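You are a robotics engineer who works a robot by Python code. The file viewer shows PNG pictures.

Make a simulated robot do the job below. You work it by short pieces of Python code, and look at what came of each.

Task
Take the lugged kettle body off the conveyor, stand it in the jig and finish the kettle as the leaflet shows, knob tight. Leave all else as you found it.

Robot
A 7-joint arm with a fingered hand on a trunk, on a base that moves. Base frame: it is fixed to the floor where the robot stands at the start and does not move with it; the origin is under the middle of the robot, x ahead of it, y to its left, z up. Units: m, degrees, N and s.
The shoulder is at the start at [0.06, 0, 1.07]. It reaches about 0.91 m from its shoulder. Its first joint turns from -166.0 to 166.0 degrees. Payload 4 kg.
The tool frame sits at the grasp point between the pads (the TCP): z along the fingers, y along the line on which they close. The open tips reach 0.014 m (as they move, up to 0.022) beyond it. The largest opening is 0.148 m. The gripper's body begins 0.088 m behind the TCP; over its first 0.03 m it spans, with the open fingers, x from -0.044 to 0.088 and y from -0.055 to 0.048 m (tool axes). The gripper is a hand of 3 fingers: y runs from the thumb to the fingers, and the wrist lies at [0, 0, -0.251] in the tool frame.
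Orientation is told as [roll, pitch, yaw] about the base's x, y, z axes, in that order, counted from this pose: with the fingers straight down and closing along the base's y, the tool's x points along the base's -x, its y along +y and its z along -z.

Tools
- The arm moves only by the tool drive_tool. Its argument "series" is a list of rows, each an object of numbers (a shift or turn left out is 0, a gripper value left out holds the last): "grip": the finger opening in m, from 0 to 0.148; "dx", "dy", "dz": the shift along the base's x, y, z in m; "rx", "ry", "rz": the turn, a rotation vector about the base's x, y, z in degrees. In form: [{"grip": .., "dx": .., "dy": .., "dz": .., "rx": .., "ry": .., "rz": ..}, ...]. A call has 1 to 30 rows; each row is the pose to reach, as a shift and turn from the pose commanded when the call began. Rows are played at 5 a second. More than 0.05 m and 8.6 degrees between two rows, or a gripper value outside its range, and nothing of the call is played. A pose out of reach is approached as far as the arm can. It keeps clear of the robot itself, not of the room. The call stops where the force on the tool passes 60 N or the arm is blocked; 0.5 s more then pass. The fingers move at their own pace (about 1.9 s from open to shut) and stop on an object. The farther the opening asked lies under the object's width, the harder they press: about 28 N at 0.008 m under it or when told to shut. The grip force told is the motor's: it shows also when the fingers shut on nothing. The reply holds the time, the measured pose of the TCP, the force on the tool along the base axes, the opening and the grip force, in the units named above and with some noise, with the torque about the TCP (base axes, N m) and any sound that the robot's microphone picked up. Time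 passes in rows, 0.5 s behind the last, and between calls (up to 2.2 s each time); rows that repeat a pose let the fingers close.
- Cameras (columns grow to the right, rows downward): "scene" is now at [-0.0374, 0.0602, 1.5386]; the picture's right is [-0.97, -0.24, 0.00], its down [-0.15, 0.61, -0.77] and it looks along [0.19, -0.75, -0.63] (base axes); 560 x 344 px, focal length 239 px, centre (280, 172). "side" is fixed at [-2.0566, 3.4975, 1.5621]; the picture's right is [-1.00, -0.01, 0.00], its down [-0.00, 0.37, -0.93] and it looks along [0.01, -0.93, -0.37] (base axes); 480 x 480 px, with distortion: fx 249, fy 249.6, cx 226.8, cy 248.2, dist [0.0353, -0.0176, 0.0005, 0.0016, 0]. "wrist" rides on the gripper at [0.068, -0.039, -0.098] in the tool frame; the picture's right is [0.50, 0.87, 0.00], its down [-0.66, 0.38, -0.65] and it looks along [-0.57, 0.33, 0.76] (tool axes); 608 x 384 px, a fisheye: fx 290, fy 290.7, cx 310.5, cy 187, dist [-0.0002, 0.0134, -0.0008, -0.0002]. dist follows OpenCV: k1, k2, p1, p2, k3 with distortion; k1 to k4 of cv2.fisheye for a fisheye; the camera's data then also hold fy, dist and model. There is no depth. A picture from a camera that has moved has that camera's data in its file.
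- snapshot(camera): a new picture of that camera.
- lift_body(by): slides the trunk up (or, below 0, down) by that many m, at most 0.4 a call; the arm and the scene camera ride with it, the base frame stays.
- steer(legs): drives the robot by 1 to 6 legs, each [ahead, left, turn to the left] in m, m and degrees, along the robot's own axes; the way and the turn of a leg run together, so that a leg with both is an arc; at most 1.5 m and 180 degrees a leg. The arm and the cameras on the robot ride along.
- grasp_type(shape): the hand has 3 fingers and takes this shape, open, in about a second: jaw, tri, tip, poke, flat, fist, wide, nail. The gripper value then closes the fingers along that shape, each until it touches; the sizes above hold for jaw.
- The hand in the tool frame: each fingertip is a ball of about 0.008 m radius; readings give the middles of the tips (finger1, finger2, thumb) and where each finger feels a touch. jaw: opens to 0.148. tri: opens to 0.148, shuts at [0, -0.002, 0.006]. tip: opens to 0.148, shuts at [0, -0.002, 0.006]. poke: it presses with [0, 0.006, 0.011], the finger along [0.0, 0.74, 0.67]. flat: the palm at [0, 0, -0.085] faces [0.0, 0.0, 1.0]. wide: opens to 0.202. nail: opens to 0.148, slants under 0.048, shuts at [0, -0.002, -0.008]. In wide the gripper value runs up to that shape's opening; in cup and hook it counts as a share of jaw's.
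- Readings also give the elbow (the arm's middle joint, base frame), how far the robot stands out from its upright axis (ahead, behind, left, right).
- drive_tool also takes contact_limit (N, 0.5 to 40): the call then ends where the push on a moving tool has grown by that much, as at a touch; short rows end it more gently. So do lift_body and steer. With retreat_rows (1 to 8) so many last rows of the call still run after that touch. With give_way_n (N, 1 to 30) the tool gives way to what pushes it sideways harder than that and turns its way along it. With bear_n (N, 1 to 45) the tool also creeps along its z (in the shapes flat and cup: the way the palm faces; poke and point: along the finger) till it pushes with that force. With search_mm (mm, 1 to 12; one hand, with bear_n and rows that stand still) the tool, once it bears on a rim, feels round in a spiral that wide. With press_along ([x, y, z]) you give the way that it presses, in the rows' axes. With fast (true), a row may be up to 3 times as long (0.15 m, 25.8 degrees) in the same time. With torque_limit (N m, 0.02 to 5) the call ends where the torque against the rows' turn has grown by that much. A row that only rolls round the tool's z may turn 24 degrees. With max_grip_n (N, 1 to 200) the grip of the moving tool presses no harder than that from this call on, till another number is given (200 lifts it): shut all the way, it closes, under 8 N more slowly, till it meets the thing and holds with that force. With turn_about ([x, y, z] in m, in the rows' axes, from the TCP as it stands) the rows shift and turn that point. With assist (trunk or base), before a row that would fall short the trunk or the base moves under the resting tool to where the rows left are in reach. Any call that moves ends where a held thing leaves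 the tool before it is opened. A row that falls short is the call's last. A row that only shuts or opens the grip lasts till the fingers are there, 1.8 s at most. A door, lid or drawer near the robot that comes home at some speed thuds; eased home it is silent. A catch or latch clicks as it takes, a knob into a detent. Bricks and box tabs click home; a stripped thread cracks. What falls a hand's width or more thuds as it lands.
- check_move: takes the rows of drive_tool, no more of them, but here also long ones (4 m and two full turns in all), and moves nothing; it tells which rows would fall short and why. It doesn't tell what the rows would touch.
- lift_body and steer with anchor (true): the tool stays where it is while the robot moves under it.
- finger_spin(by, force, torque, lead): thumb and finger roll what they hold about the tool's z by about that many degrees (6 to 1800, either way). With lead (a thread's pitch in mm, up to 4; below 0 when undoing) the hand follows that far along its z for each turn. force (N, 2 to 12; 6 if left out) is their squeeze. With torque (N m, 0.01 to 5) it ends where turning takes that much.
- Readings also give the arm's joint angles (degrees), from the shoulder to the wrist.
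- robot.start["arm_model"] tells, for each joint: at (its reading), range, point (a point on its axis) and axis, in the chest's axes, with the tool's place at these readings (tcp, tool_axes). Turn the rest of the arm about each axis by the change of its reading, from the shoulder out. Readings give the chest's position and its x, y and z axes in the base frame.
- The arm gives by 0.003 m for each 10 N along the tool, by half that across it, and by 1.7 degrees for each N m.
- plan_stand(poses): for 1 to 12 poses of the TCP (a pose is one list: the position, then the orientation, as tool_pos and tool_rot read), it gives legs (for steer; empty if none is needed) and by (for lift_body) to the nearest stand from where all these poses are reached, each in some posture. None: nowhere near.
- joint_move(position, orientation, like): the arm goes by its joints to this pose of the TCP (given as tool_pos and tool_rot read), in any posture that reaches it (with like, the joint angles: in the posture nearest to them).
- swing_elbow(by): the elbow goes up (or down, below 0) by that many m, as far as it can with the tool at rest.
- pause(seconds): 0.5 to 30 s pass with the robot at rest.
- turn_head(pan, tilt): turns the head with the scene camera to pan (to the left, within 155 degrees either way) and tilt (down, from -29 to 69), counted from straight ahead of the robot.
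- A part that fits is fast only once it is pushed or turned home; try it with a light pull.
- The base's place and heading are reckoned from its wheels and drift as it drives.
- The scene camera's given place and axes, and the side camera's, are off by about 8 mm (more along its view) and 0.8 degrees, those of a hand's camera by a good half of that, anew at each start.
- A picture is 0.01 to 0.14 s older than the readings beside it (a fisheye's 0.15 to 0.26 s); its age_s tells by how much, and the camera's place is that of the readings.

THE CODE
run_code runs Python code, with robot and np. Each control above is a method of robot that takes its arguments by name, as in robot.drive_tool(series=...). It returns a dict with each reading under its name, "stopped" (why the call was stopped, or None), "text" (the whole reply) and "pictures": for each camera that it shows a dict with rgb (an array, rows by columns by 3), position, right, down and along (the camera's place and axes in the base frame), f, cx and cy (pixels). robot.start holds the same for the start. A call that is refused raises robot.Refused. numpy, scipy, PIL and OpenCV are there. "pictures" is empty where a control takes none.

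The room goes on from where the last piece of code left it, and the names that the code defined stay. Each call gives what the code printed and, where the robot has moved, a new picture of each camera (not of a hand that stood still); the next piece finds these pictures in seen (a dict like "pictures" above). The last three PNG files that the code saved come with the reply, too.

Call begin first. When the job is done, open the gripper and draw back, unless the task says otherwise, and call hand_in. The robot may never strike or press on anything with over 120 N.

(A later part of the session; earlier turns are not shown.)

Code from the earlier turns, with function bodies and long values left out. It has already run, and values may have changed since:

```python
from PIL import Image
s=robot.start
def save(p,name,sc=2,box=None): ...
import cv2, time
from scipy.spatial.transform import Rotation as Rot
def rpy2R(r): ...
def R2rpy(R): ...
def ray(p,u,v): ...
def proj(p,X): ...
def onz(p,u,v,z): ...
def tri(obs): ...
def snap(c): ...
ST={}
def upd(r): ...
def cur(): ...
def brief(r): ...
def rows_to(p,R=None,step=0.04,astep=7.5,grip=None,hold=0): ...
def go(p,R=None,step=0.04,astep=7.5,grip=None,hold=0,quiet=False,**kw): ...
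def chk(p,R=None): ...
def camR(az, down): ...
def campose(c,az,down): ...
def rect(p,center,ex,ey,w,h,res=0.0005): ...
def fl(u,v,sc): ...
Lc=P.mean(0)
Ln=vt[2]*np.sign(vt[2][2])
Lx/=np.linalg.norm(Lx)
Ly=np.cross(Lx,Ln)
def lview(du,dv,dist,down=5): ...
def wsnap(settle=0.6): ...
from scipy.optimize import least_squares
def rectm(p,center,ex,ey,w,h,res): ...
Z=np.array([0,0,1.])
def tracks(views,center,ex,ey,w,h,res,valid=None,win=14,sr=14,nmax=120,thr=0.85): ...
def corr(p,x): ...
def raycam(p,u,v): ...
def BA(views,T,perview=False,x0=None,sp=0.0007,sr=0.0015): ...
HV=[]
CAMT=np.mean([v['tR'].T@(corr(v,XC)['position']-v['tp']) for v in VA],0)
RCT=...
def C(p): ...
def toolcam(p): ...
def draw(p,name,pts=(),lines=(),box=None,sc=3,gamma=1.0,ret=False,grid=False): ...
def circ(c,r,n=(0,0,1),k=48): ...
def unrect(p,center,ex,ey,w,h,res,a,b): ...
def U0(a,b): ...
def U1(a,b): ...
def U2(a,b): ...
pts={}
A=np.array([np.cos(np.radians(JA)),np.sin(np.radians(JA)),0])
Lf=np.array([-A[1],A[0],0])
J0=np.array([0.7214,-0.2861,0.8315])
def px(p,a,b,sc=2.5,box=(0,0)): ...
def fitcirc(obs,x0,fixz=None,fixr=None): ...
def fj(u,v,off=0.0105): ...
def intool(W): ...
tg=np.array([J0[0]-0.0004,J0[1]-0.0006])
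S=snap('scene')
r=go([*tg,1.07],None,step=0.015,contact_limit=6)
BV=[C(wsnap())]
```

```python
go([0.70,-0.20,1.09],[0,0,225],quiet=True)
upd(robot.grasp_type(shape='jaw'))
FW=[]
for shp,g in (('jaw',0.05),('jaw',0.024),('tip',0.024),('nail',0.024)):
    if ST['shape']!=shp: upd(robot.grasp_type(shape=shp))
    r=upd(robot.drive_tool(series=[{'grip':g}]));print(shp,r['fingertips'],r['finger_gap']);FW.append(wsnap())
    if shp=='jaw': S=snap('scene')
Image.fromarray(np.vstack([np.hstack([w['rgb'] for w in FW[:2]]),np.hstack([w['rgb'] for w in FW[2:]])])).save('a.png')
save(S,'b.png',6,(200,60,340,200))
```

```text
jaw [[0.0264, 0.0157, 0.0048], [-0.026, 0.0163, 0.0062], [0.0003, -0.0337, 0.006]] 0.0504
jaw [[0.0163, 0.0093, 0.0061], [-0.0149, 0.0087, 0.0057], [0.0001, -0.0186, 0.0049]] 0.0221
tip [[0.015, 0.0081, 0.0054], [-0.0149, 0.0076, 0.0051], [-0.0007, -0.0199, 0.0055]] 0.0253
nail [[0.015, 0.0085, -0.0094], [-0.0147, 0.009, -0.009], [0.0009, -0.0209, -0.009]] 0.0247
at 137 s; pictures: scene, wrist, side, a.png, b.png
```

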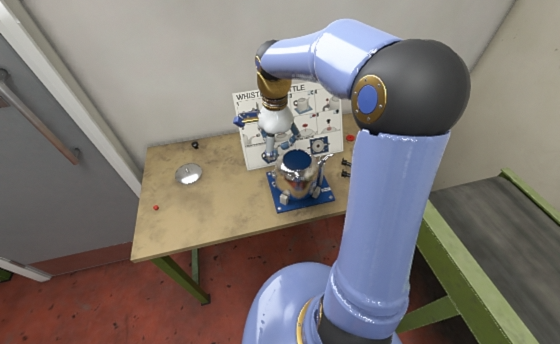

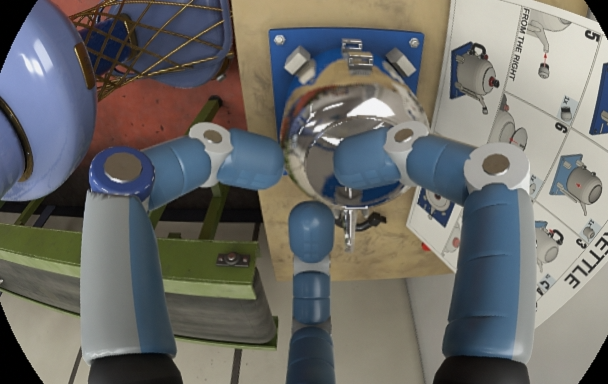

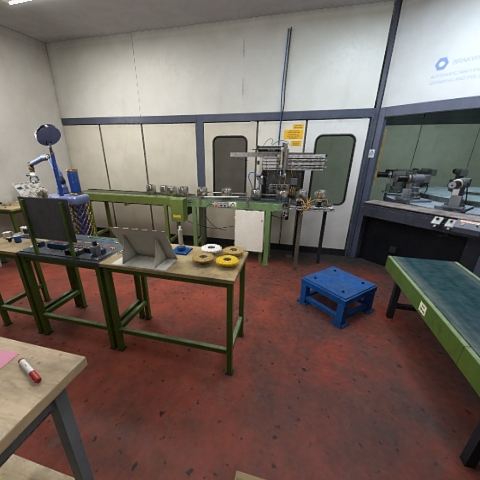

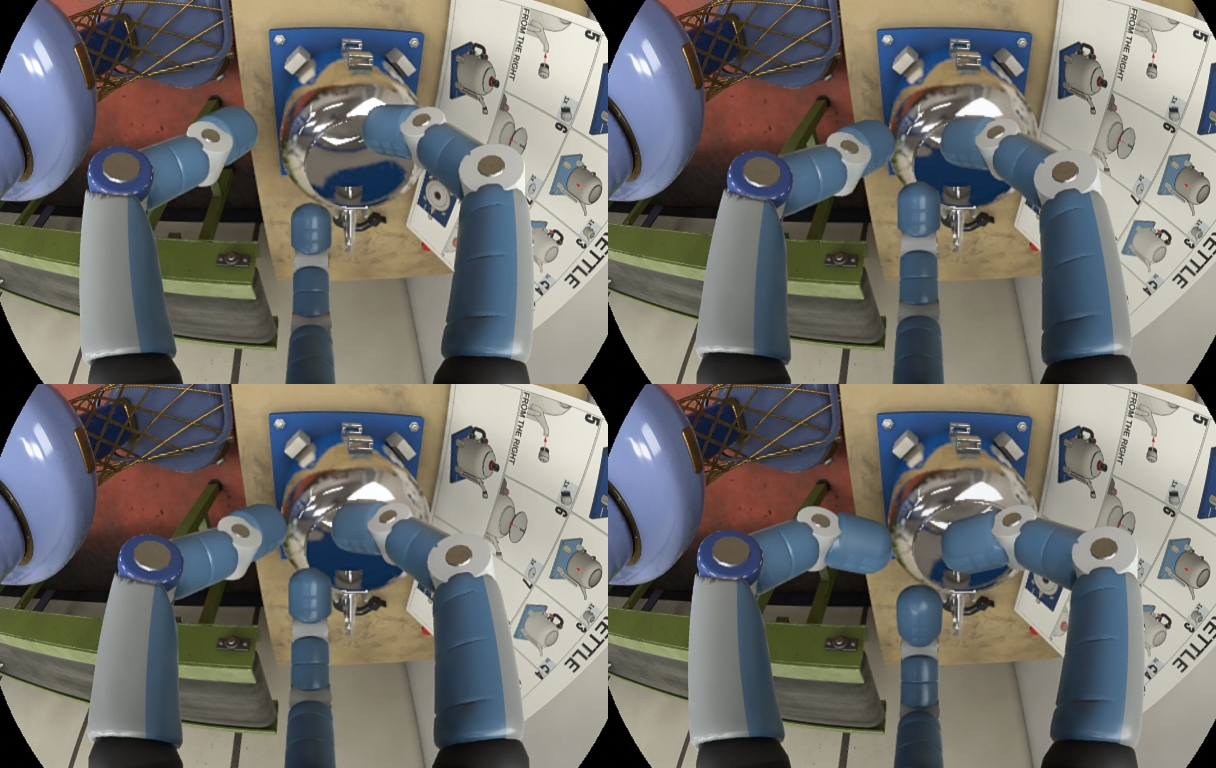

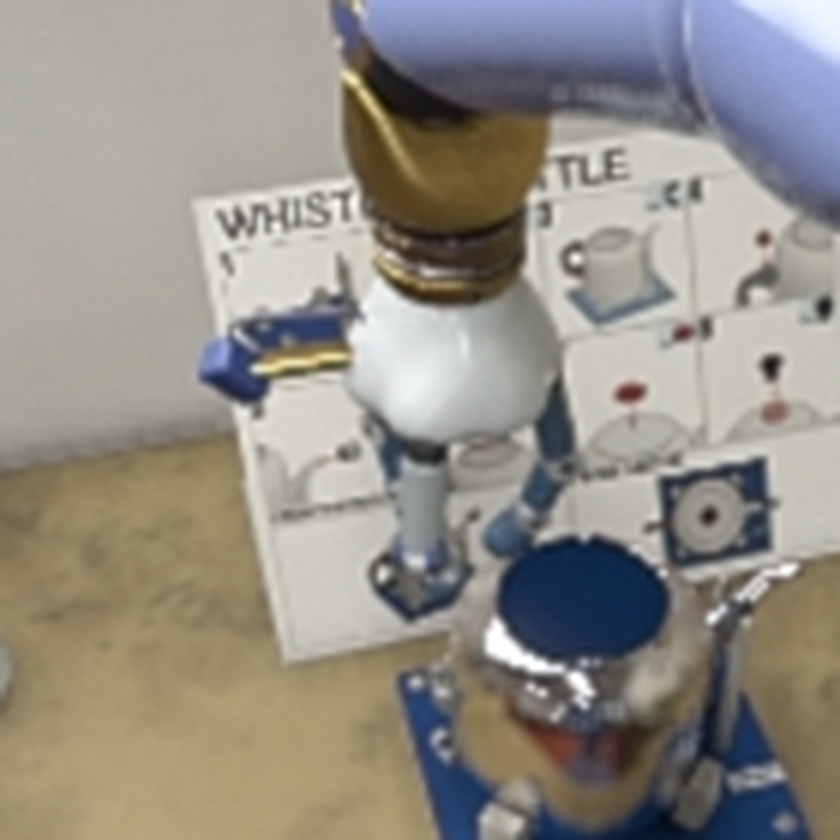

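```python
print('0.05',fj(422,120,0.009),fj(492,166,0.011),'0.024',fj(388,132,0.009),fj(457,172,0.011),'nail',fj(404,135,0.009),fj(496,163,0.011))
def handpts(g):
    gs=[0.0,0.024,0.05,0.148]
    tip=g/2+0.008
    dip=np.array([np.interp(g,gs,[0.020,0.032,0.044,0.077]),np.interp(g,gs,[-0.014,-0.014,-0.012,-0.017])])
    pip=np.array([np.interp(g,gs,[0.036,0.045,0.054,0.065]),np.interp(g,gs,[-0.046,-0.046,-0.046,-0.05])])
    ch=[np.array([tip,0.006]),dip,pip,np.array([0.036,-0.095])];rad=[0.009,0.010,0.013,0.013];out=[]
    for az in(30,150,270):
        e=np.array([np.cos(np.radians(az)),np.sin(np.radians(az))])
        for i in range(3):
            for t in np.linspace(0,1,5):
                q=ch[i]*(1-t)+ch[i+1]*t; out.append([*(e*q[0]),q[1],rad[i]*(1-t)+rad[i+1]*t])
    out+=[[0,0,-0.125,0.05],[0,0,-0.17,0.045],[0,0,-0.21,0.05],[0,0,-0.251,0.055],[0.072,-0.041,-0.104,0.022],[0.05,-0.03,-0.125,0.015]]
    return np.array(out)
KB=J0.copy()
def clear(p,R,g):
    if np.shape(R)==(3,): R=rpy2R(R)
    H=handpts(g);X=np.array(p)+H[:,:3]@R.T;rr=H[:,3];o={}
    d=X-KB;rho=np.hypot(d[:,0],d[:,1]);z=d[:,2]
    a=rho-0.045;b=z-0.12
    o['kettle']=(np.hypot(np.maximum(a,0),np.maximum(b,0))+np.minimum(np.maximum(a,b),0)-0.03-rr).min()
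    aa=d@A
    o['table']=np.where(aa>-0.17,X[:,2]-0.82-rr,1).min()
    l=(X-Lc);o['leaf']=np.where((abs(l@Lx+0.02)<0.25)&(l@Ly>-0.19),l@Ln-rr,1).min()
    S_=[KB-Lf*r_+Z*z_ for r_,z_ in[(0.08,0.095),(0.095,0.115),(0.11,0.135),(0.128,0.147)]]+[pts[k]-Z*t for k in('postN','postF') for t in(0,0.02,0.04,0.06,0.08)]
    o['spout']=(np.linalg.norm(X[:,None]-np.array(S_)[None],axis=2)-rr[:,None]-0.008).min()
    B_=[pts[k]-Z*t for k in('bTL','bTR','bBL','bBR') for t in(0.008,0.025)]
    o['blocks']=(np.linalg.norm(X[:,None]-np.array(B_)[None],axis=2)-rr[:,None]-0.015).min()
    return {k:round(float(v),4) for k,v in o.items()}
def campose2(c,az,down):
    a,d=np.radians(az),np.radians(down)
    al=np.array([np.cos(a)*np.cos(d),np.sin(a)*np.cos(d),-np.sin(d)]);rt=np.array([-np.sin(a),np.cos(a),0])
    R=Rot.from_matrix(np.stack([rt,np.cross(al,rt),al],1)@RCT.T).as_matrix();return np.array(c)-R@CAMT,R
LU=J0+0.0816*Lf+Z*0.105
cand=[]
for off,az,dn in [(0.07*Lf+0.12*Z,-104.6,35),(0.04*Lf-0.06*A+0.13*Z,-40,35),(0.04*Lf+0.05*A+0.14*Z,-165,38)]:
    p,R=campose2(LU+off,az,dn);print(p,R2rpy(R),clear(p,R,0.148));cand.append((p,R))
```

```text
0.05 [ 0.0481 -0.0125] [ 0.057  -0.0456] 0.024 [ 0.036  -0.0106] [ 0.0485 -0.0426] nail [ 0.0404 -0.0161] [ 0.0583 -0.0453]
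[ 0.7357 -0.2308  0.9833] [   7.2166  -12.2397 -134.7207] {'kettle': 0.0071, 'table': 0.1385, 'leaf': 0.1062, 'spout': 0.0692, 'blocks': 0.0852}
[ 0.7663 -0.2142  0.9933] [  7.2166 -12.2397 -70.1207] {'kettle': -0.0124, 'table': 0.1485, 'leaf': 0.1014, 'spout': 0.1125, 'blocks': 0.096}
[ 0.713  -0.2043  0.9985] [  5.6901  -9.6408 165.1691] {'kettle': -0.0046, 'table': 0.1556, 'leaf': 0.1417, 'spout': 0.1185, 'blocks': 0.1015}
at 137 s; pictures: none, as the robot has not moved
```

```python
def handpts(g):
    gs=[0.0,0.024,0.05,0.148]
    tip=g/2+0.008
    dip=np.array([np.interp(g,gs,[0.025,0.036,0.048,0.077]),np.interp(g,gs,[-0.010,-0.0106,-0.0125,-0.017])])
    pip=np.array([np.interp(g,gs,[0.040,0.0485,0.057,0.065]),np.interp(g,gs,[-0.042,-0.0426,-0.0456,-0.05])])
    ch=[np.array([tip,0.006]),dip,pip,np.array([0.040,-0.095])];rad=[0.009,0.010,0.012,0.012];out=[]
    for az in(30,150,270):
        e=np.array([np.cos(np.radians(az)),np.sin(np.radians(az))])
        for i in range(3):
            for t in np.linspace(0,1,5):
                q=ch[i]*(1-t)+ch[i+1]*t; out.append([*(e*q[0]),q[1],rad[i]*(1-t)+rad[i+1]*t])
    out+=[[0,0,-0.125,0.05],[0,0,-0.17,0.045],[0,0,-0.21,0.05],[0,0,-0.251,0.055],[0.072,-0.041,-0.104,0.022],[0.05,-0.03,-0.125,0.015]]
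    return np.array(out)
def pathclear(p,R,g):
    if np.shape(R)==(3,): R=rpy2R(R)
    p0,Rc=cur();rv=Rot.from_matrix(R@Rc.T).as_rotvec()
    cs=[clear(p0+(np.array(p)-p0)*t,Rot.from_rotvec(rv*t).as_matrix()@Rc,g) for t in np.linspace(0,1,15)]
    return {k:min(c[k] for c in cs) for k in cs[0]}
def sgo(p,R,g=None,margin=0.01,**kw):
    c=pathclear(p,R,ST['finger_gap'] if g is None else g)
    assert min(c.values())>margin,c
    return go(p,R,**kw)
upd(robot.grasp_type(shape='jaw'))
LGV=[]
for off,az,dn in [(0.10*Lf+0.13*Z,-104.6,35),(0.08*Lf-0.07*A+0.16*Z,-55,40),(0.08*Lf+0.06*A+0.16*Z,-145,40)]:
    p,R=campose2(LU+off,az,dn);print(p,R2rpy(R),clear(p,R,0.148))
    sgo(p,R,quiet=True);LGV.append(C(wsnap()))
def crop(W,X,half,sc,**kw):
    u,v=proj(W,X)[0];u=np.clip(u,half,608-half);v=np.clip(v,half,384-half);b=(int(u-half),int(v-half),int(u-half)+2*half,int(v-half)+2*half)
    W['box']=b;W['sc']=sc
    return draw(W,'',box=b,sc=sc,ret=True,**kw)
def cp(W,a,b): return px(W,a%((W['box'][2]-W['box'][0])*W['sc']),b%((W['box'][3]-W['box'][1])*W['sc']),W['sc'],W['box'])
Image.fromarray(np.hstack([crop(W,LU-0.025*Z,50,6) for W in LGV])).save('a.png')
```

```text
[ 0.7433 -0.2018  0.9933] [   7.2166  -12.2397 -134.7207] {'kettle': 0.0171, 'table': 0.1485, 'leaf': 0.1103, 'spout': 0.0995, 'blocks': 0.1066}
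[ 0.7447 -0.184   1.0154] [  4.6858  -7.9045 -84.6777] {'kettle': 0.0399, 'table': 0.1738, 'leaf': 0.1428, 'spout': 0.1517, 'blocks': 0.1175}
[ 0.7483 -0.1951  1.0154] [   4.6858   -7.9045 -174.6777] {'kettle': 0.0334, 'table': 0.1738, 'leaf': 0.1125, 'spout': 0.1312, 'blocks': 0.1176}
at 145 s; pictures: scene, wrist, side, a.png
```

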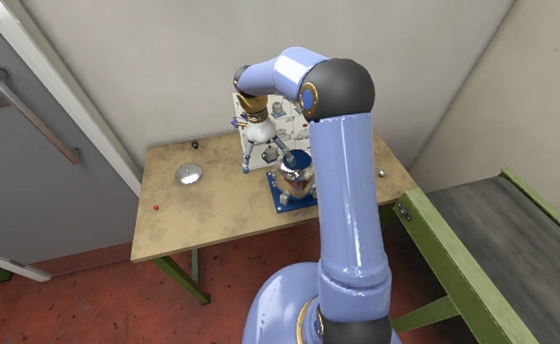

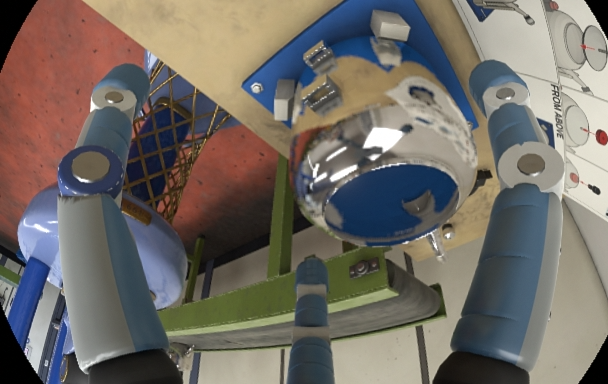

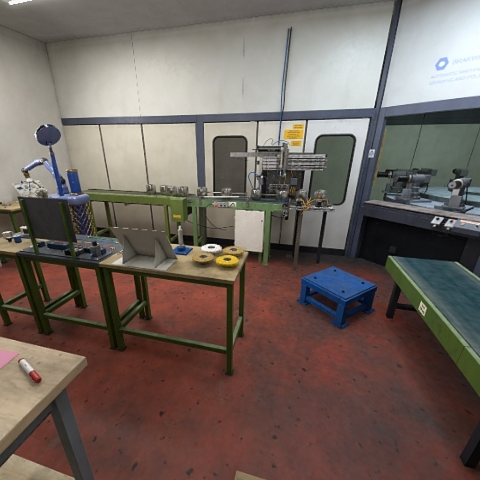

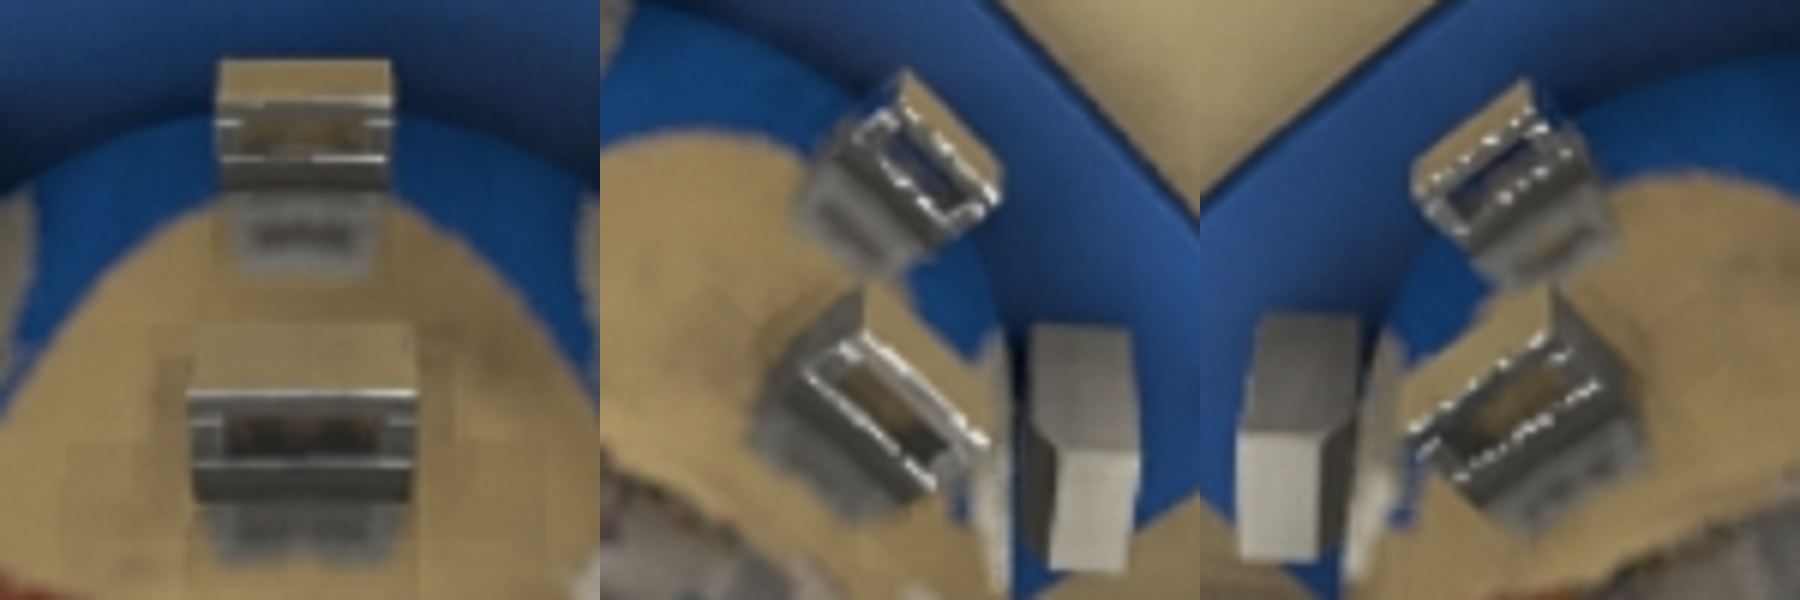

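```python
def jig(X): d=np.array(X)-J0; return np.array([d@A,d@Lf,d[2]])
G=LGV
for nm,ob in dict(Ucor1=[(190,392),(865,335),(1408,435)],Ucor2=[(416,392),(990,445),(1550,332)],Uslot=[(301,441),(890,417),(1515,410)],Lcor1=[(217,103),(897,103),(1417,190)],Lcor2=[(394,101),(1000,200),(1532,108)],Lslot=[(305,140),(918,170),(1500,180)],Ubot=[(194,326),(864,288),None]).items():
    X,e=tri([cp(G[i],*o) for i,o in enumerate(ob) if o]);print(nm,X,jig(X),e)
for q in [(222,421),(380,421),(222,462),(380,462),(197,500)]: print(jig(onz(*cp(G[0],*q),0.9375)))
HC=[C(v) for v in HV]
Hc=np.array([0.687,-0.505,0.838])
Image.fromarray(np.vstack([np.hstack([(255*(rect(HC[i+j],Hc,-Lf,-A,0.12,0.12,0.00016)/255.)**0.7).astype('uint8') for j in (0,1)]) for i in (0,2)])).save('b.png')
```

```text
Ucor1 [ 0.7335 -0.1995  0.9359] [-0.0102  0.0869  0.1044] [1.5, 0.9, 0.4]
Ucor2 [ 0.7528 -0.2044  0.9358] [0.0097 0.087  0.1043] [0.8, 0.3, 0.5]
Uslot [ 0.7417 -0.2079  0.9347] [-0.0001  0.0808  0.1032] [1.0, 0.7, 0.5]
Lcor1 [ 0.7332 -0.1998  0.8728] [-0.0104  0.0865  0.0413] [0.7, 0.9, 0.6]
Lcor2 [ 0.7531 -0.2045  0.8738] [0.01   0.087  0.0423] [0.5, 0.3, 0.2]
Lslot [ 0.7413 -0.2077  0.8724] [-0.0005  0.0809  0.0409] [0.5, 0.2, 0.3]
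Ubot [ 0.733  -0.2     0.9243] [-0.0105  0.0862  0.0928] [1.9, 1.7]
[-0.0078  0.0855  0.106 ]
[0.0065 0.0854 0.106 ]
[-0.008   0.0808  0.106 ]
[0.0066 0.0807 0.106 ]
[-0.0105  0.0763  0.106 ]
at 145 s; pictures: b.png
```

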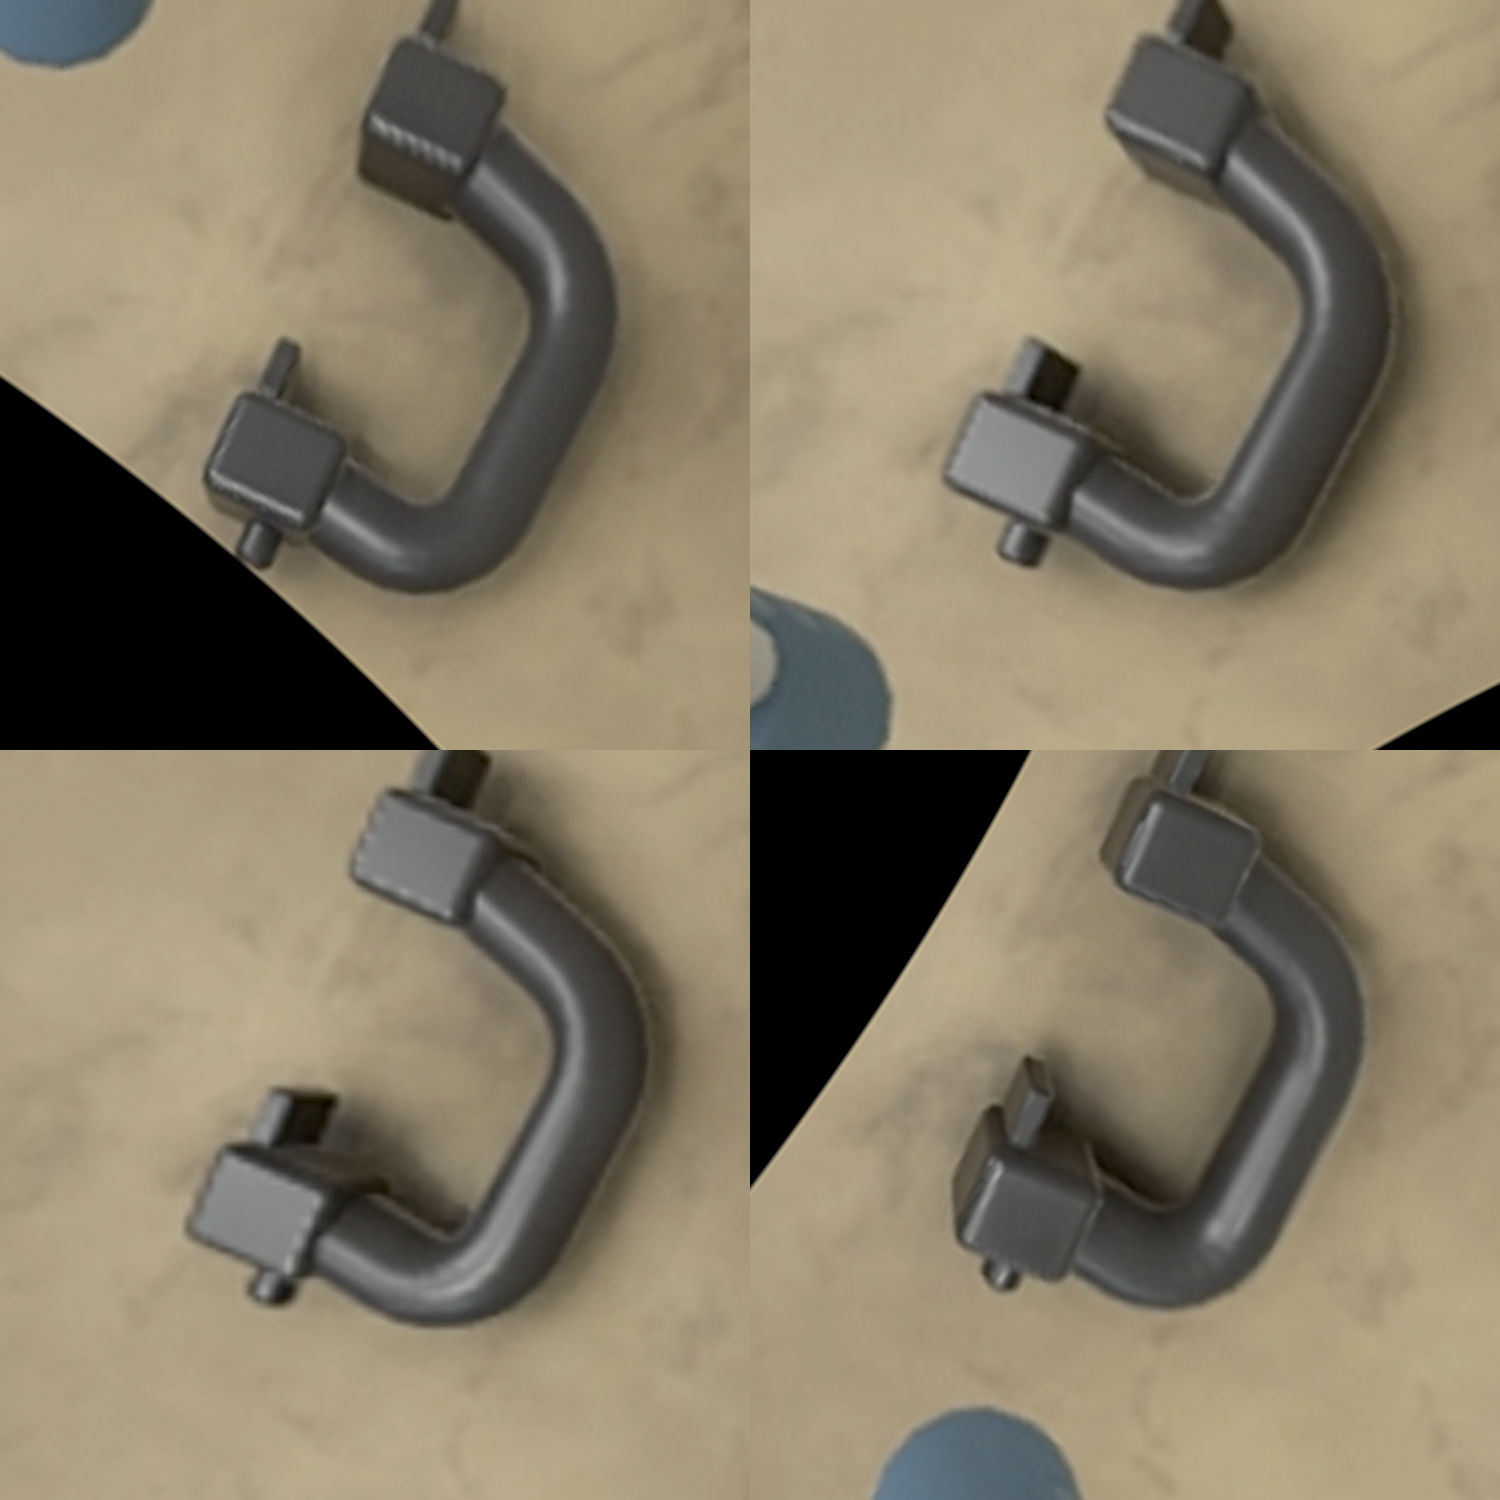

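```python
def HU(i,a,b): return unrect(HC[i],Hc,-Lf,-A,0.12,0.12,0.00016,a%750,b%750)
hp={}
for nm,ob in dict(topblk=[(272,452),(1011,460),(255,1207),(1031,1216)],botblk=[(433,95),(1180,103),(421,853),(1189,856)],
   tongU=[(289,341),(1037,341),(285,1091),(1040,1099)],pin=[(253,558),(1017,553),(268,1297),(1003,1278)],
   tb_in_dn=[(243,393),(984,395),(230,1146),(1002,1152)],tb_in_up=[(205,470),(945,478),(187,1228),(962,1236)],
   bb_in_dn=[(403,38),(1148,36),(389,790),(1160,792)],bb_in_up=[(363,118),(1106,116),(351,870),(1117,872)]).items():
    X,e=tri([HU(i,*o) for i,o in enumerate(ob)]);hp[nm]=X;print(nm,X,e)
d=hp['botblk']-hp['topblk'];print(d,np.linalg.norm(d),np.degrees(np.arctan2(d[1],d[0])))
hd=d/np.linalg.norm(d);hd[2]=0;hd/=np.linalg.norm(hd);hi=np.cross(Z,hd)
Hm=(hp['botblk']+hp['topblk'])/2
for k,v in hp.items(): print(k,(v-Hm)@hi,(v-Hm)@hd,v[2])
ims=[]
for i in range(4):
    im=(255*(rect(HC[i],[Hm[0],Hm[1],0.8275]-0.02*hi,-hi,hd,0.09,0.12,0.0002)/255.)**0.7).astype('uint8')
    for k in range(0,450,50): cv2.line(im,(k+25,0),(k+25,600),(0,255,0),1)
    for k in range(0,600,50): cv2.line(im,(0,k),(450,k),(0,255,0),1)
    ims.append(im)
Image.fromarray(np.hstack(ims)).save('a.png')
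```

```text
topblk [ 0.6781 -0.4861  0.8415] [0.3, 1.5, 0.9, 1.6]
botblk [ 0.7263 -0.5249  0.8403] [0.6, 1.0, 0.9, 1.1]
tongU [ 0.6953 -0.4931  0.8393] [0.2, 0.2, 0.5, 0.5]
pin [ 0.665  -0.4786  0.8331] [0.6, 0.1, 0.7, 1.0]
tb_in_dn [ 0.6887 -0.4842  0.8409] [0.6, 0.7, 0.6, 1.6]
tb_in_up [ 0.6779 -0.4751  0.8416] [0.4, 1.1, 0.7, 1.2]
bb_in_dn [ 0.7371 -0.5228  0.8404] [0.7, 0.2, 1.1, 1.7]
bb_in_up [ 0.7266 -0.5133  0.8401] [0.5, 0.1, 0.7, 1.2]
[ 0.0482 -0.0388 -0.0012] 0.06185543269612825 -38.86152613998435
topblk 1.9488007435241057e-17 -0.030921859007790393 0.8415151232472439
botblk 2.3736563566414917e-17 0.030921859007790358 0.8403113391990921
tongU 0.005312234243944737 -0.01313068890076889 0.8392933458352555
pin -0.0023602789750726237 -0.04579036420678797 0.8331374437295629
tb_in_dn 0.008157812208422878 -0.023852136691871143 0.8408704342058475
tb_in_up 0.008388248216845737 -0.03800203481336989 0.841604362292892
bb_in_dn 0.008435281885111466 0.03798949751491232 0.8403623192531958
bb_in_up 0.009225044249995226 0.023863254719185004 0.8400501286521723
at 145 s; pictures: a.png
```

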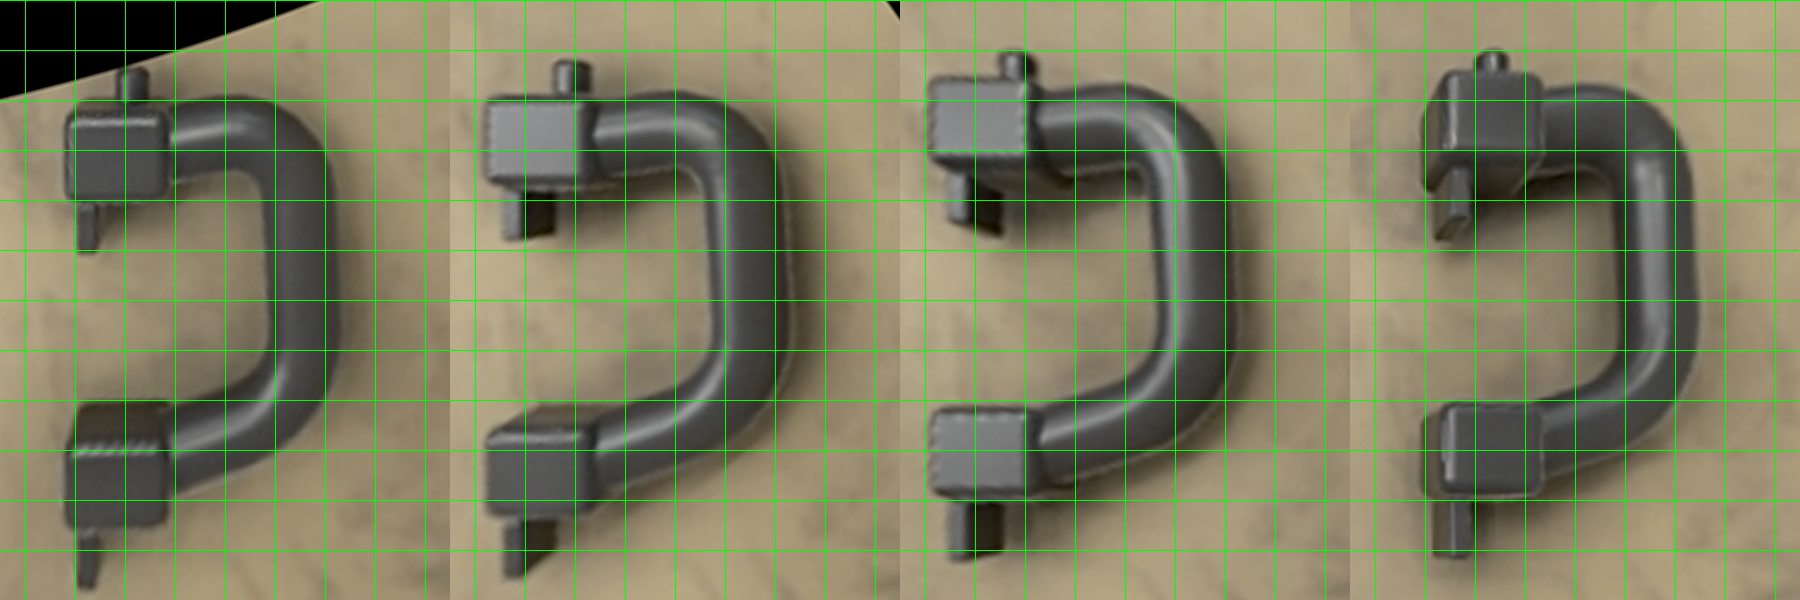

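```python
from scipy.interpolate import splprep,splev
cl=np.array([(-9,-32.5),(-21,-34),(-31,-30),(-35,-21),(-35.4,0),(-35.4,9),(-33,18.5),(-25,25.5),(-9,31.5)])*1e-3
tck,_=splprep(cl.T,s=0,k=2);CL=np.array(splev(np.linspace(0,1,150),tck)).T
def sdbox(P,c,h):
    q=np.abs(P-np.array(c))-np.array(h);return np.linalg.norm(np.maximum(q,0),axis=-1)+np.minimum(q.max(-1),0)
def sdH(P):
    d=np.linalg.norm(P[...,None,:]-CL,axis=-1).min(-1)-0.0075
    for c,h in [((0,-0.031),(0.0093,0.0083)),((0,0.031),(0.0093,0.0083)),((-0.0024,-0.043),(0.003,0.004)),((0.005,-0.018),(0.002,0.005)),((0.005,0.046),(0.002,0.0065))]:
        d=np.minimum(d,sdbox(P,c,h))
    return d
gx=np.arange(-0.1,0.06,0.0005);gy=np.arange(-0.1,0.1,0.0005)
SD=sdH(np.stack(np.meshgrid(gx,gy,indexing='ij'),-1))
from scipy.ndimage import map_coordinates
def sd2(P): return map_coordinates(SD,[(P[...,0]+0.1)/0.0005,(P[...,1]+0.1)/0.0005],order=1,mode='nearest')
def envclear(c,al,g,tilt=0):
    # handle frame: x=hi,y=hd,z=tool z ; al = direction of one finger (thumb)
    H=handpts(g)[:45];Rg=Rot.from_euler('z',al-270,degrees=True).as_matrix();Rg=Rot.from_euler('y',tilt,degrees=True).as_matrix()@Rg
    X=(H[:,:3]-[0,0,0.006])@Rg.T+[c[0],c[1],0];rr=H[:,3];ok=[];ol=[];ob=[]
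    for up in(0,0.007,0.014):
        zz=0.1035-0.0227-X[:,1]+up; l=0.086-X[:,0]; a=X[:,2]
        rho=np.hypot(l,a)-0.045;b=zz-0.12
        ok.append((np.hypot(np.maximum(rho,0),np.maximum(b,0))-0.03-rr).min())
        P=np.stack([a,l,zz],1)
        ol.append(min((sdbox(P,(0,0.081,z0-0.006),(0.01,0.006,0.006))-rr).min() for z0 in(0.1035,0.0413)))
        Q=np.stack([(-a+l)*0.7071,(a+l)*0.7071,zz],1)
        ob.append((sdbox(Q,(0.0865,0,0.02),(0.0085,0.012,0.022))-rr).min())
    return min(ok),min(ol),min(ob)
res=[]
for al in range(0,120,5):
    E=np.array([[np.cos(np.radians(al+120*k)),np.sin(np.radians(al+120*k))] for k in range(3)])
    for r_ in np.arange(0.014,0.05,0.001):
        cx,cy=np.meshgrid(np.arange(-0.05,0,0.0005),np.arange(-0.05,0.05,0.0005));Cc=np.stack([cx.ravel(),cy.ravel()],1)
        T=Cc[:,None]+r_*E[None];d=sd2(T)-0.007;err=np.abs(d).max(1)
        for i in np.where(err<0.00025)[0]:
            n=np.stack([sd2(T[i]+[0.001,0])-sd2(T[i]-[0.001,0]),sd2(T[i]+[0,0.001])-sd2(T[i]-[0,0.001])],1);n/=np.linalg.norm(n,axis=1)[:,None]
            ang=np.degrees(np.arccos((n*E).sum(1)));
            if ang.max()<62 and (sd2(Cc[i]+(r_+0.007)*E)>0.0095).all():
                na=np.sort(np.degrees(np.arctan2(n[:,1],n[:,0])));gap=np.diff(np.r_[na,na[0]+360]).max()
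                g=2*(r_-0.008);res.append((al,r_,*Cc[i],ang.max(),gap,*envclear(Cc[i],al,g),*envclear(Cc[i],al,g+0.01)))
res=np.array(res);print(len(res))
for al in range(0,120,5):
    for sgn in(-1,1):
        m=res[(res[:,0]==al)&(np.sign(res[:,3]+0.005)==sgn)]
        if len(m): b=m[np.argmax(m[:,6:9].min(1))];print(int(b[0]),np.round(b[1:4]*1e3,1),np.round(b[4:6]),np.round(b[6:]*1e3,1))
```

```text
26
0 [ 19.   -2.5 -32.5] [ 40. 160.] [-29.6   2.   35.8 -33.3   4.5  35.4]
0 [ 19. -40.  -5.] [ 54. 176.] [ 4.4 -2.4 32.1  1.2 -5.4 32. ]
5 [ 18.  -39.5 -15. ] [ 55. 179.] [ 4.8 -2.1 38.2  1.6 -5.  37.8]
20 [18.  -0.5 33.5] [ 37. 167.] [-28.6  -4.4  -8.6 -32.1  -4.6  -6.7]
30 [19.  -2.  34.5] [ 43. 163.] [-25.4  -7.1 -11.8 -28.7  -8.5 -10.7]
45 [22.  -1.5 37. ] [ 54. 159.] [-22.   -6.9 -16.1 -24.9  -9.3 -15.5]
55 [ 17. -30. -33.] [ 32. 158.] [12.6  1.8 25.9 10.4  0.  22.5]
55 [ 18. -22.  31.] [ 52. 172.] [ 4.5 -5.3 -5.   2.3 -6.8 -6. ]
60 [ 17. -29. -34.] [ 34. 166.] [14.3  3.1 25.8 12.3  1.4 22.4]
60 [ 18.  -25.5  29. ] [ 45. 165.] [10.5 -0.1  1.5  8.6 -2.1  0.4]
65 [ 17.  -27.5 -35. ] [ 35. 155.] [15.6  4.  26.  13.9  2.6 22.6]
80 [ 17.  -33.   22.5] [ 39. 171.] [ 8.3 -0.8 23.7  5.6 -3.1 23.3]
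85 [ 22.  -11.  -37.5] [ 46. 160.] [ -9.4  -2.2  21.1 -10.   -2.5  18. ]
85 [ 17. -34.  21.] [ 36. 166.] [ 7.2 -1.4 28.5  4.3 -3.9 28.4]
90 [ 17.  -35.   19.5] [ 35. 159.] [ 6.4 -1.7 30.3  3.4 -4.4 31.3]
95 [ 21.   -6.  -36.5] [ 47. 172.] [-19.5  -2.2  22.9 -20.8  -1.7  20.3]
95 [ 17.  -36.   17.5] [ 37. 168.] [ 5.8 -1.9 28.7  2.6 -4.7 29.6]
110 [ 18.  -38.5  10.5] [ 51. 178.] [ 4.3 -2.3 24.5  1.1 -5.4 24.8]
115 [ 19.   -2.5 -33. ] [ 38. 173.] [-29.5   0.5  32.3 -33.1   2.6  31.6]
at 145 s; pictures: none, as the robot has not moved
```

```python
AL=62;GC=np.array([-0.0284,-0.0344])
Rg=Rot.from_euler('z',AL-270,degrees=True).as_matrix()
Rpick=np.stack([hi,hd,-Z],1)@Rg
Ppick=np.array([Hm[0],Hm[1],0.829+0.006])+GC[0]*hi+GC[1]*hd
Rfit=np.stack([-Lf,-Z,A],1)@Rg
Pfit=J0+(0.086-GC[0])*Lf+(0.1035-0.0227-GC[1])*Z-0.006*A
print(Ppick,R2rpy(Rpick),Pfit,R2rpy(Rfit),clear(Pfit,Rfit,0.02),clear(Ppick,Rpick,0.04))
print(robot.plan_stand(poses=[[*Ppick,*R2rpy(Rpick)],[*Pfit,*R2rpy(Rfit)]])['text'])
AM=s['arm_model']
def fk(q,chest=None):
    T=np.eye(4);out=[]
    for i in range(7):
        ax=np.array(AM['axis'][i]);ax/=np.linalg.norm(ax);pt=np.array(AM['point'][i]);out.append((T@np.r_[pt,1])[:3])
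        M=np.eye(4);M[:3,:3]=Rot.from_rotvec(ax*np.radians(q[i]-AM['at'][i])).as_matrix();M[:3,3]=pt-M[:3,:3]@pt;T=T@M
    p=(T@np.r_[AM['tcp'],1])[:3];R=T[:3,:3]@np.array(AM['tool_axes']).T
    cp_,cR=chest if chest is not None else (np.array(ST['chest position']),np.array(ST['chest axes']).T)
    return cp_+cR@p,cR@R,np.array(out)@cR.T+cp_
print(fk(ST['joint angles'])[0],ST['tool_pos'],R2rpy(fk(ST['joint angles'])[1]),ST['tool_rot'])
RG=np.array(AM['range'])
def ik(p,R,q0,chest=None,w=0.0003):
    def f(q):
        a,b,_=fk(q,chest);return np.r_[(a-p)*10,Rot.from_matrix(b@R.T).as_rotvec(),w*(q-np.array(q0))*0.1,0.02*np.maximum(0,np.abs(q-RG.mean(1))/(RG[:,1]-RG[:,0])*2-0.85)]
    so=least_squares(f,np.clip(q0,RG[:,0]+1,RG[:,1]-1),bounds=(RG[:,0],RG[:,1]));return so.x,np.linalg.norm(so.fun[:6])
for dz in(0,-0.15,-0.3):
  for back in (0,0.15):
    ch=(np.array(ST['chest position'])+[0,0,dz]-back*A,np.array(ST['chest axes']).T)
    for q0 in ([20,20,0,120,0,-60,0],[60,50,-60,120,60,-60,0],[-40,50,60,120,-60,-60,0]):
        q,e=ik(Pfit,Rfit,q0,ch);print(dz,back,np.round(q),round(e,4),fk(q,ch)[2][3])
```

```text
[ 0.6576 -0.5061  0.835 ] [ 0.      0.     79.1385] [ 0.7445 -0.1739  0.9467] [  90.    -28.   -104.65] {'kettle': 0.0144, 'table': 0.0347, 'leaf': 0.1503, 'spout': 0.1599, 'blocks': 0.0269} {'kettle': 0.1008, 'table': 0.0, 'leaf': 0.0835, 'spout': 0.0448, 'blocks': 0.0982}
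legs: [[0.0, -0.075, 0.0]]
by: 0.0
[ 0.7468 -0.1946  1.0141] [0.7487, -0.1953, 1.015] [   4.624    -7.9565 -174.8079] [4.6, -7.9, -174.6]
0 0 [ -34.   64.  -18.  140.   26. -103.   -4.] 0.0 [ 0.571  -0.0054  1.2468]
0 0 [ -39.   66.  -23.  140.   29. -100.    2.] 0.0 [0.5639 0.023  1.2369]
0 0 [  38.   80.   41.  140.  -22. -106.  -78.] 0.0 [ 0.4963 -0.3537  1.1628]
0 0.15 [ -6.  60.   1. 114.   8. -84. -29.] 0.0 [ 0.4323 -0.1047  1.2645]
0 0.15 [-23.  62. -17. 114.  15. -81. -15.] 0.0 [ 0.4364 -0.0274  1.2544]
0 0.15 [  4.  61.  12. 114.   3. -85. -39.] 0.0 [ 0.4242 -0.154   1.2596]
-0.15 0 [  3.  33.  23. 147.  22. -97. -40.] 0.1657 [ 0.4766 -0.1532  1.2425]
-0.15 0 [  2.  33.  22. 147.  22. -97. -39.] 0.1657 [ 0.4764 -0.1499  1.2432]
-0.15 0 [  5.  33.  24. 147.  22. -97. -40.] 0.1657 [ 0.4767 -0.1568  1.2417]
-0.15 0.15 [ -5.  35.   3. 123.   9. -68. -33.] 0.0 [ 0.3465 -0.0999  1.2323]
-0.15 0.15 [-17.  36. -12. 123.   9. -67. -24.] 0.0 [ 0.3511 -0.0591  1.2304]
-0.15 0.15 [  1.  36.   9. 123.   8. -69. -36.] 0.0 [ 0.3443 -0.1179  1.2312]
-0.3 0 [  8.  -8.  19. 146.  16. -50. -36.] 0.0 [ 0.2637 -0.0895  1.1673]
-0.3 0 [ -3.  -7.   8. 146.  17. -50. -38.] 0.0 [ 0.2633 -0.0981  1.1676]
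-0.3 0 [  8.  -8.  19. 146.  16. -50. -36.] 0.0 [ 0.2637 -0.0895  1.1673]
-0.3 0.15 [ -2.  15.   6. 119.  12. -45. -38.] 0.0 [ 0.2448 -0.0883  1.1448]
-0.3 0.15 [-10.  15.  -4. 119.  11. -44. -35.] 0.0 [ 0.2462 -0.0759  1.1448]
-0.3 0.15 [ -1.  15.   7. 119.  12. -45. -39.] 0.0 [ 0.2447 -0.0893  1.1447]
at 145 s; pictures: scene, wrist, side
```

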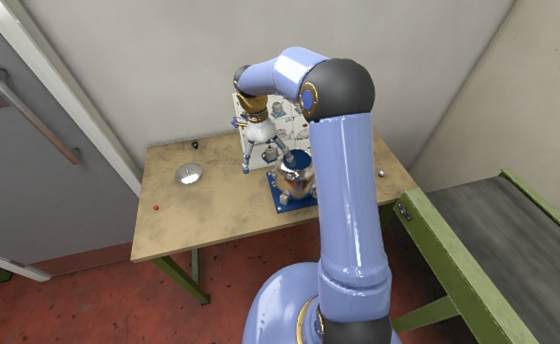

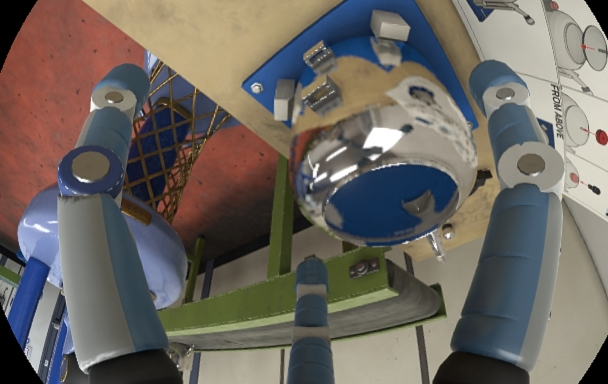

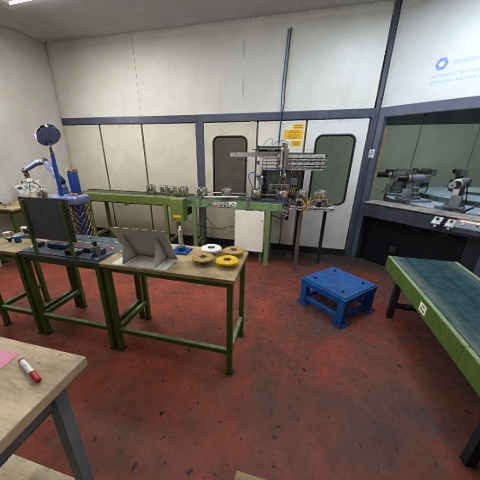

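```python
sgo([0.70,-0.25,1.10],[0,0,185],quiet=True)
sgo([0.63,-0.52,1.10],[0,0,125],quiet=True)
upd(robot.drive_tool(series=[{'grip':0.10}]))
sgo([Ppick[0],Ppick[1]-0.02,1.05],Rpick,quiet=True)
r=sgo(Ppick+[0,-0.02,0.05],Rpick,step=0.03);print(ST['joint angles'])
Wh=C(wsnap())
def boxl(c,h):
    c=np.array(c);h=np.array(h);s_=[(-1,-1,1),(1,-1,1),(1,1,1),(-1,1,1),(-1,-1,1),(-1,-1,-1),(1,-1,-1),(1,-1,1),(1,-1,-1),(1,1,-1),(1,1,1),(1,1,-1),(-1,1,-1),(-1,1,1),(-1,1,-1),(-1,-1,-1)]
    return c+np.array(s_)*h
HMODEL=[boxl((0,-0.031,0),(0.0093,0.0083,0.010)),boxl((0,0.031,0),(0.0093,0.0083,0.010)),boxl((0.005,-0.0177,0),(0.002,0.005,0.0065)),boxl((0.005,0.0458,0),(0.002,0.0065,0.0065)),np.c_[CL[::5],np.zeros(30)]]
def hl(P,R): return [L@R.T+P for L in HMODEL]
H0=np.array([Hm[0],Hm[1],0.831]);HR0=np.stack([hi,hd,-Z],1)
Image.fromarray(crop(Wh,H0-0.015*hi,110,5,lines=hl(H0,HR0),gamma=0.7)).save('a.png')
```

```text
t 153.4 pos [0.6546, -0.5264, 0.8848] rot [0.1, -0.1, 79.2] F [-0.1, 0.0, 0.4] M [0.02, 0.03, -0.04] gap 0.099 gf 0.0 stop None
   >> joints allow a turn about the tool's z of: [60.0, -350.0]
[32.7, 53.2, -2.2, 74.0, 2.1, 52.9, 142.0]
at 154 s; pictures: scene, wrist, side, a.png
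```

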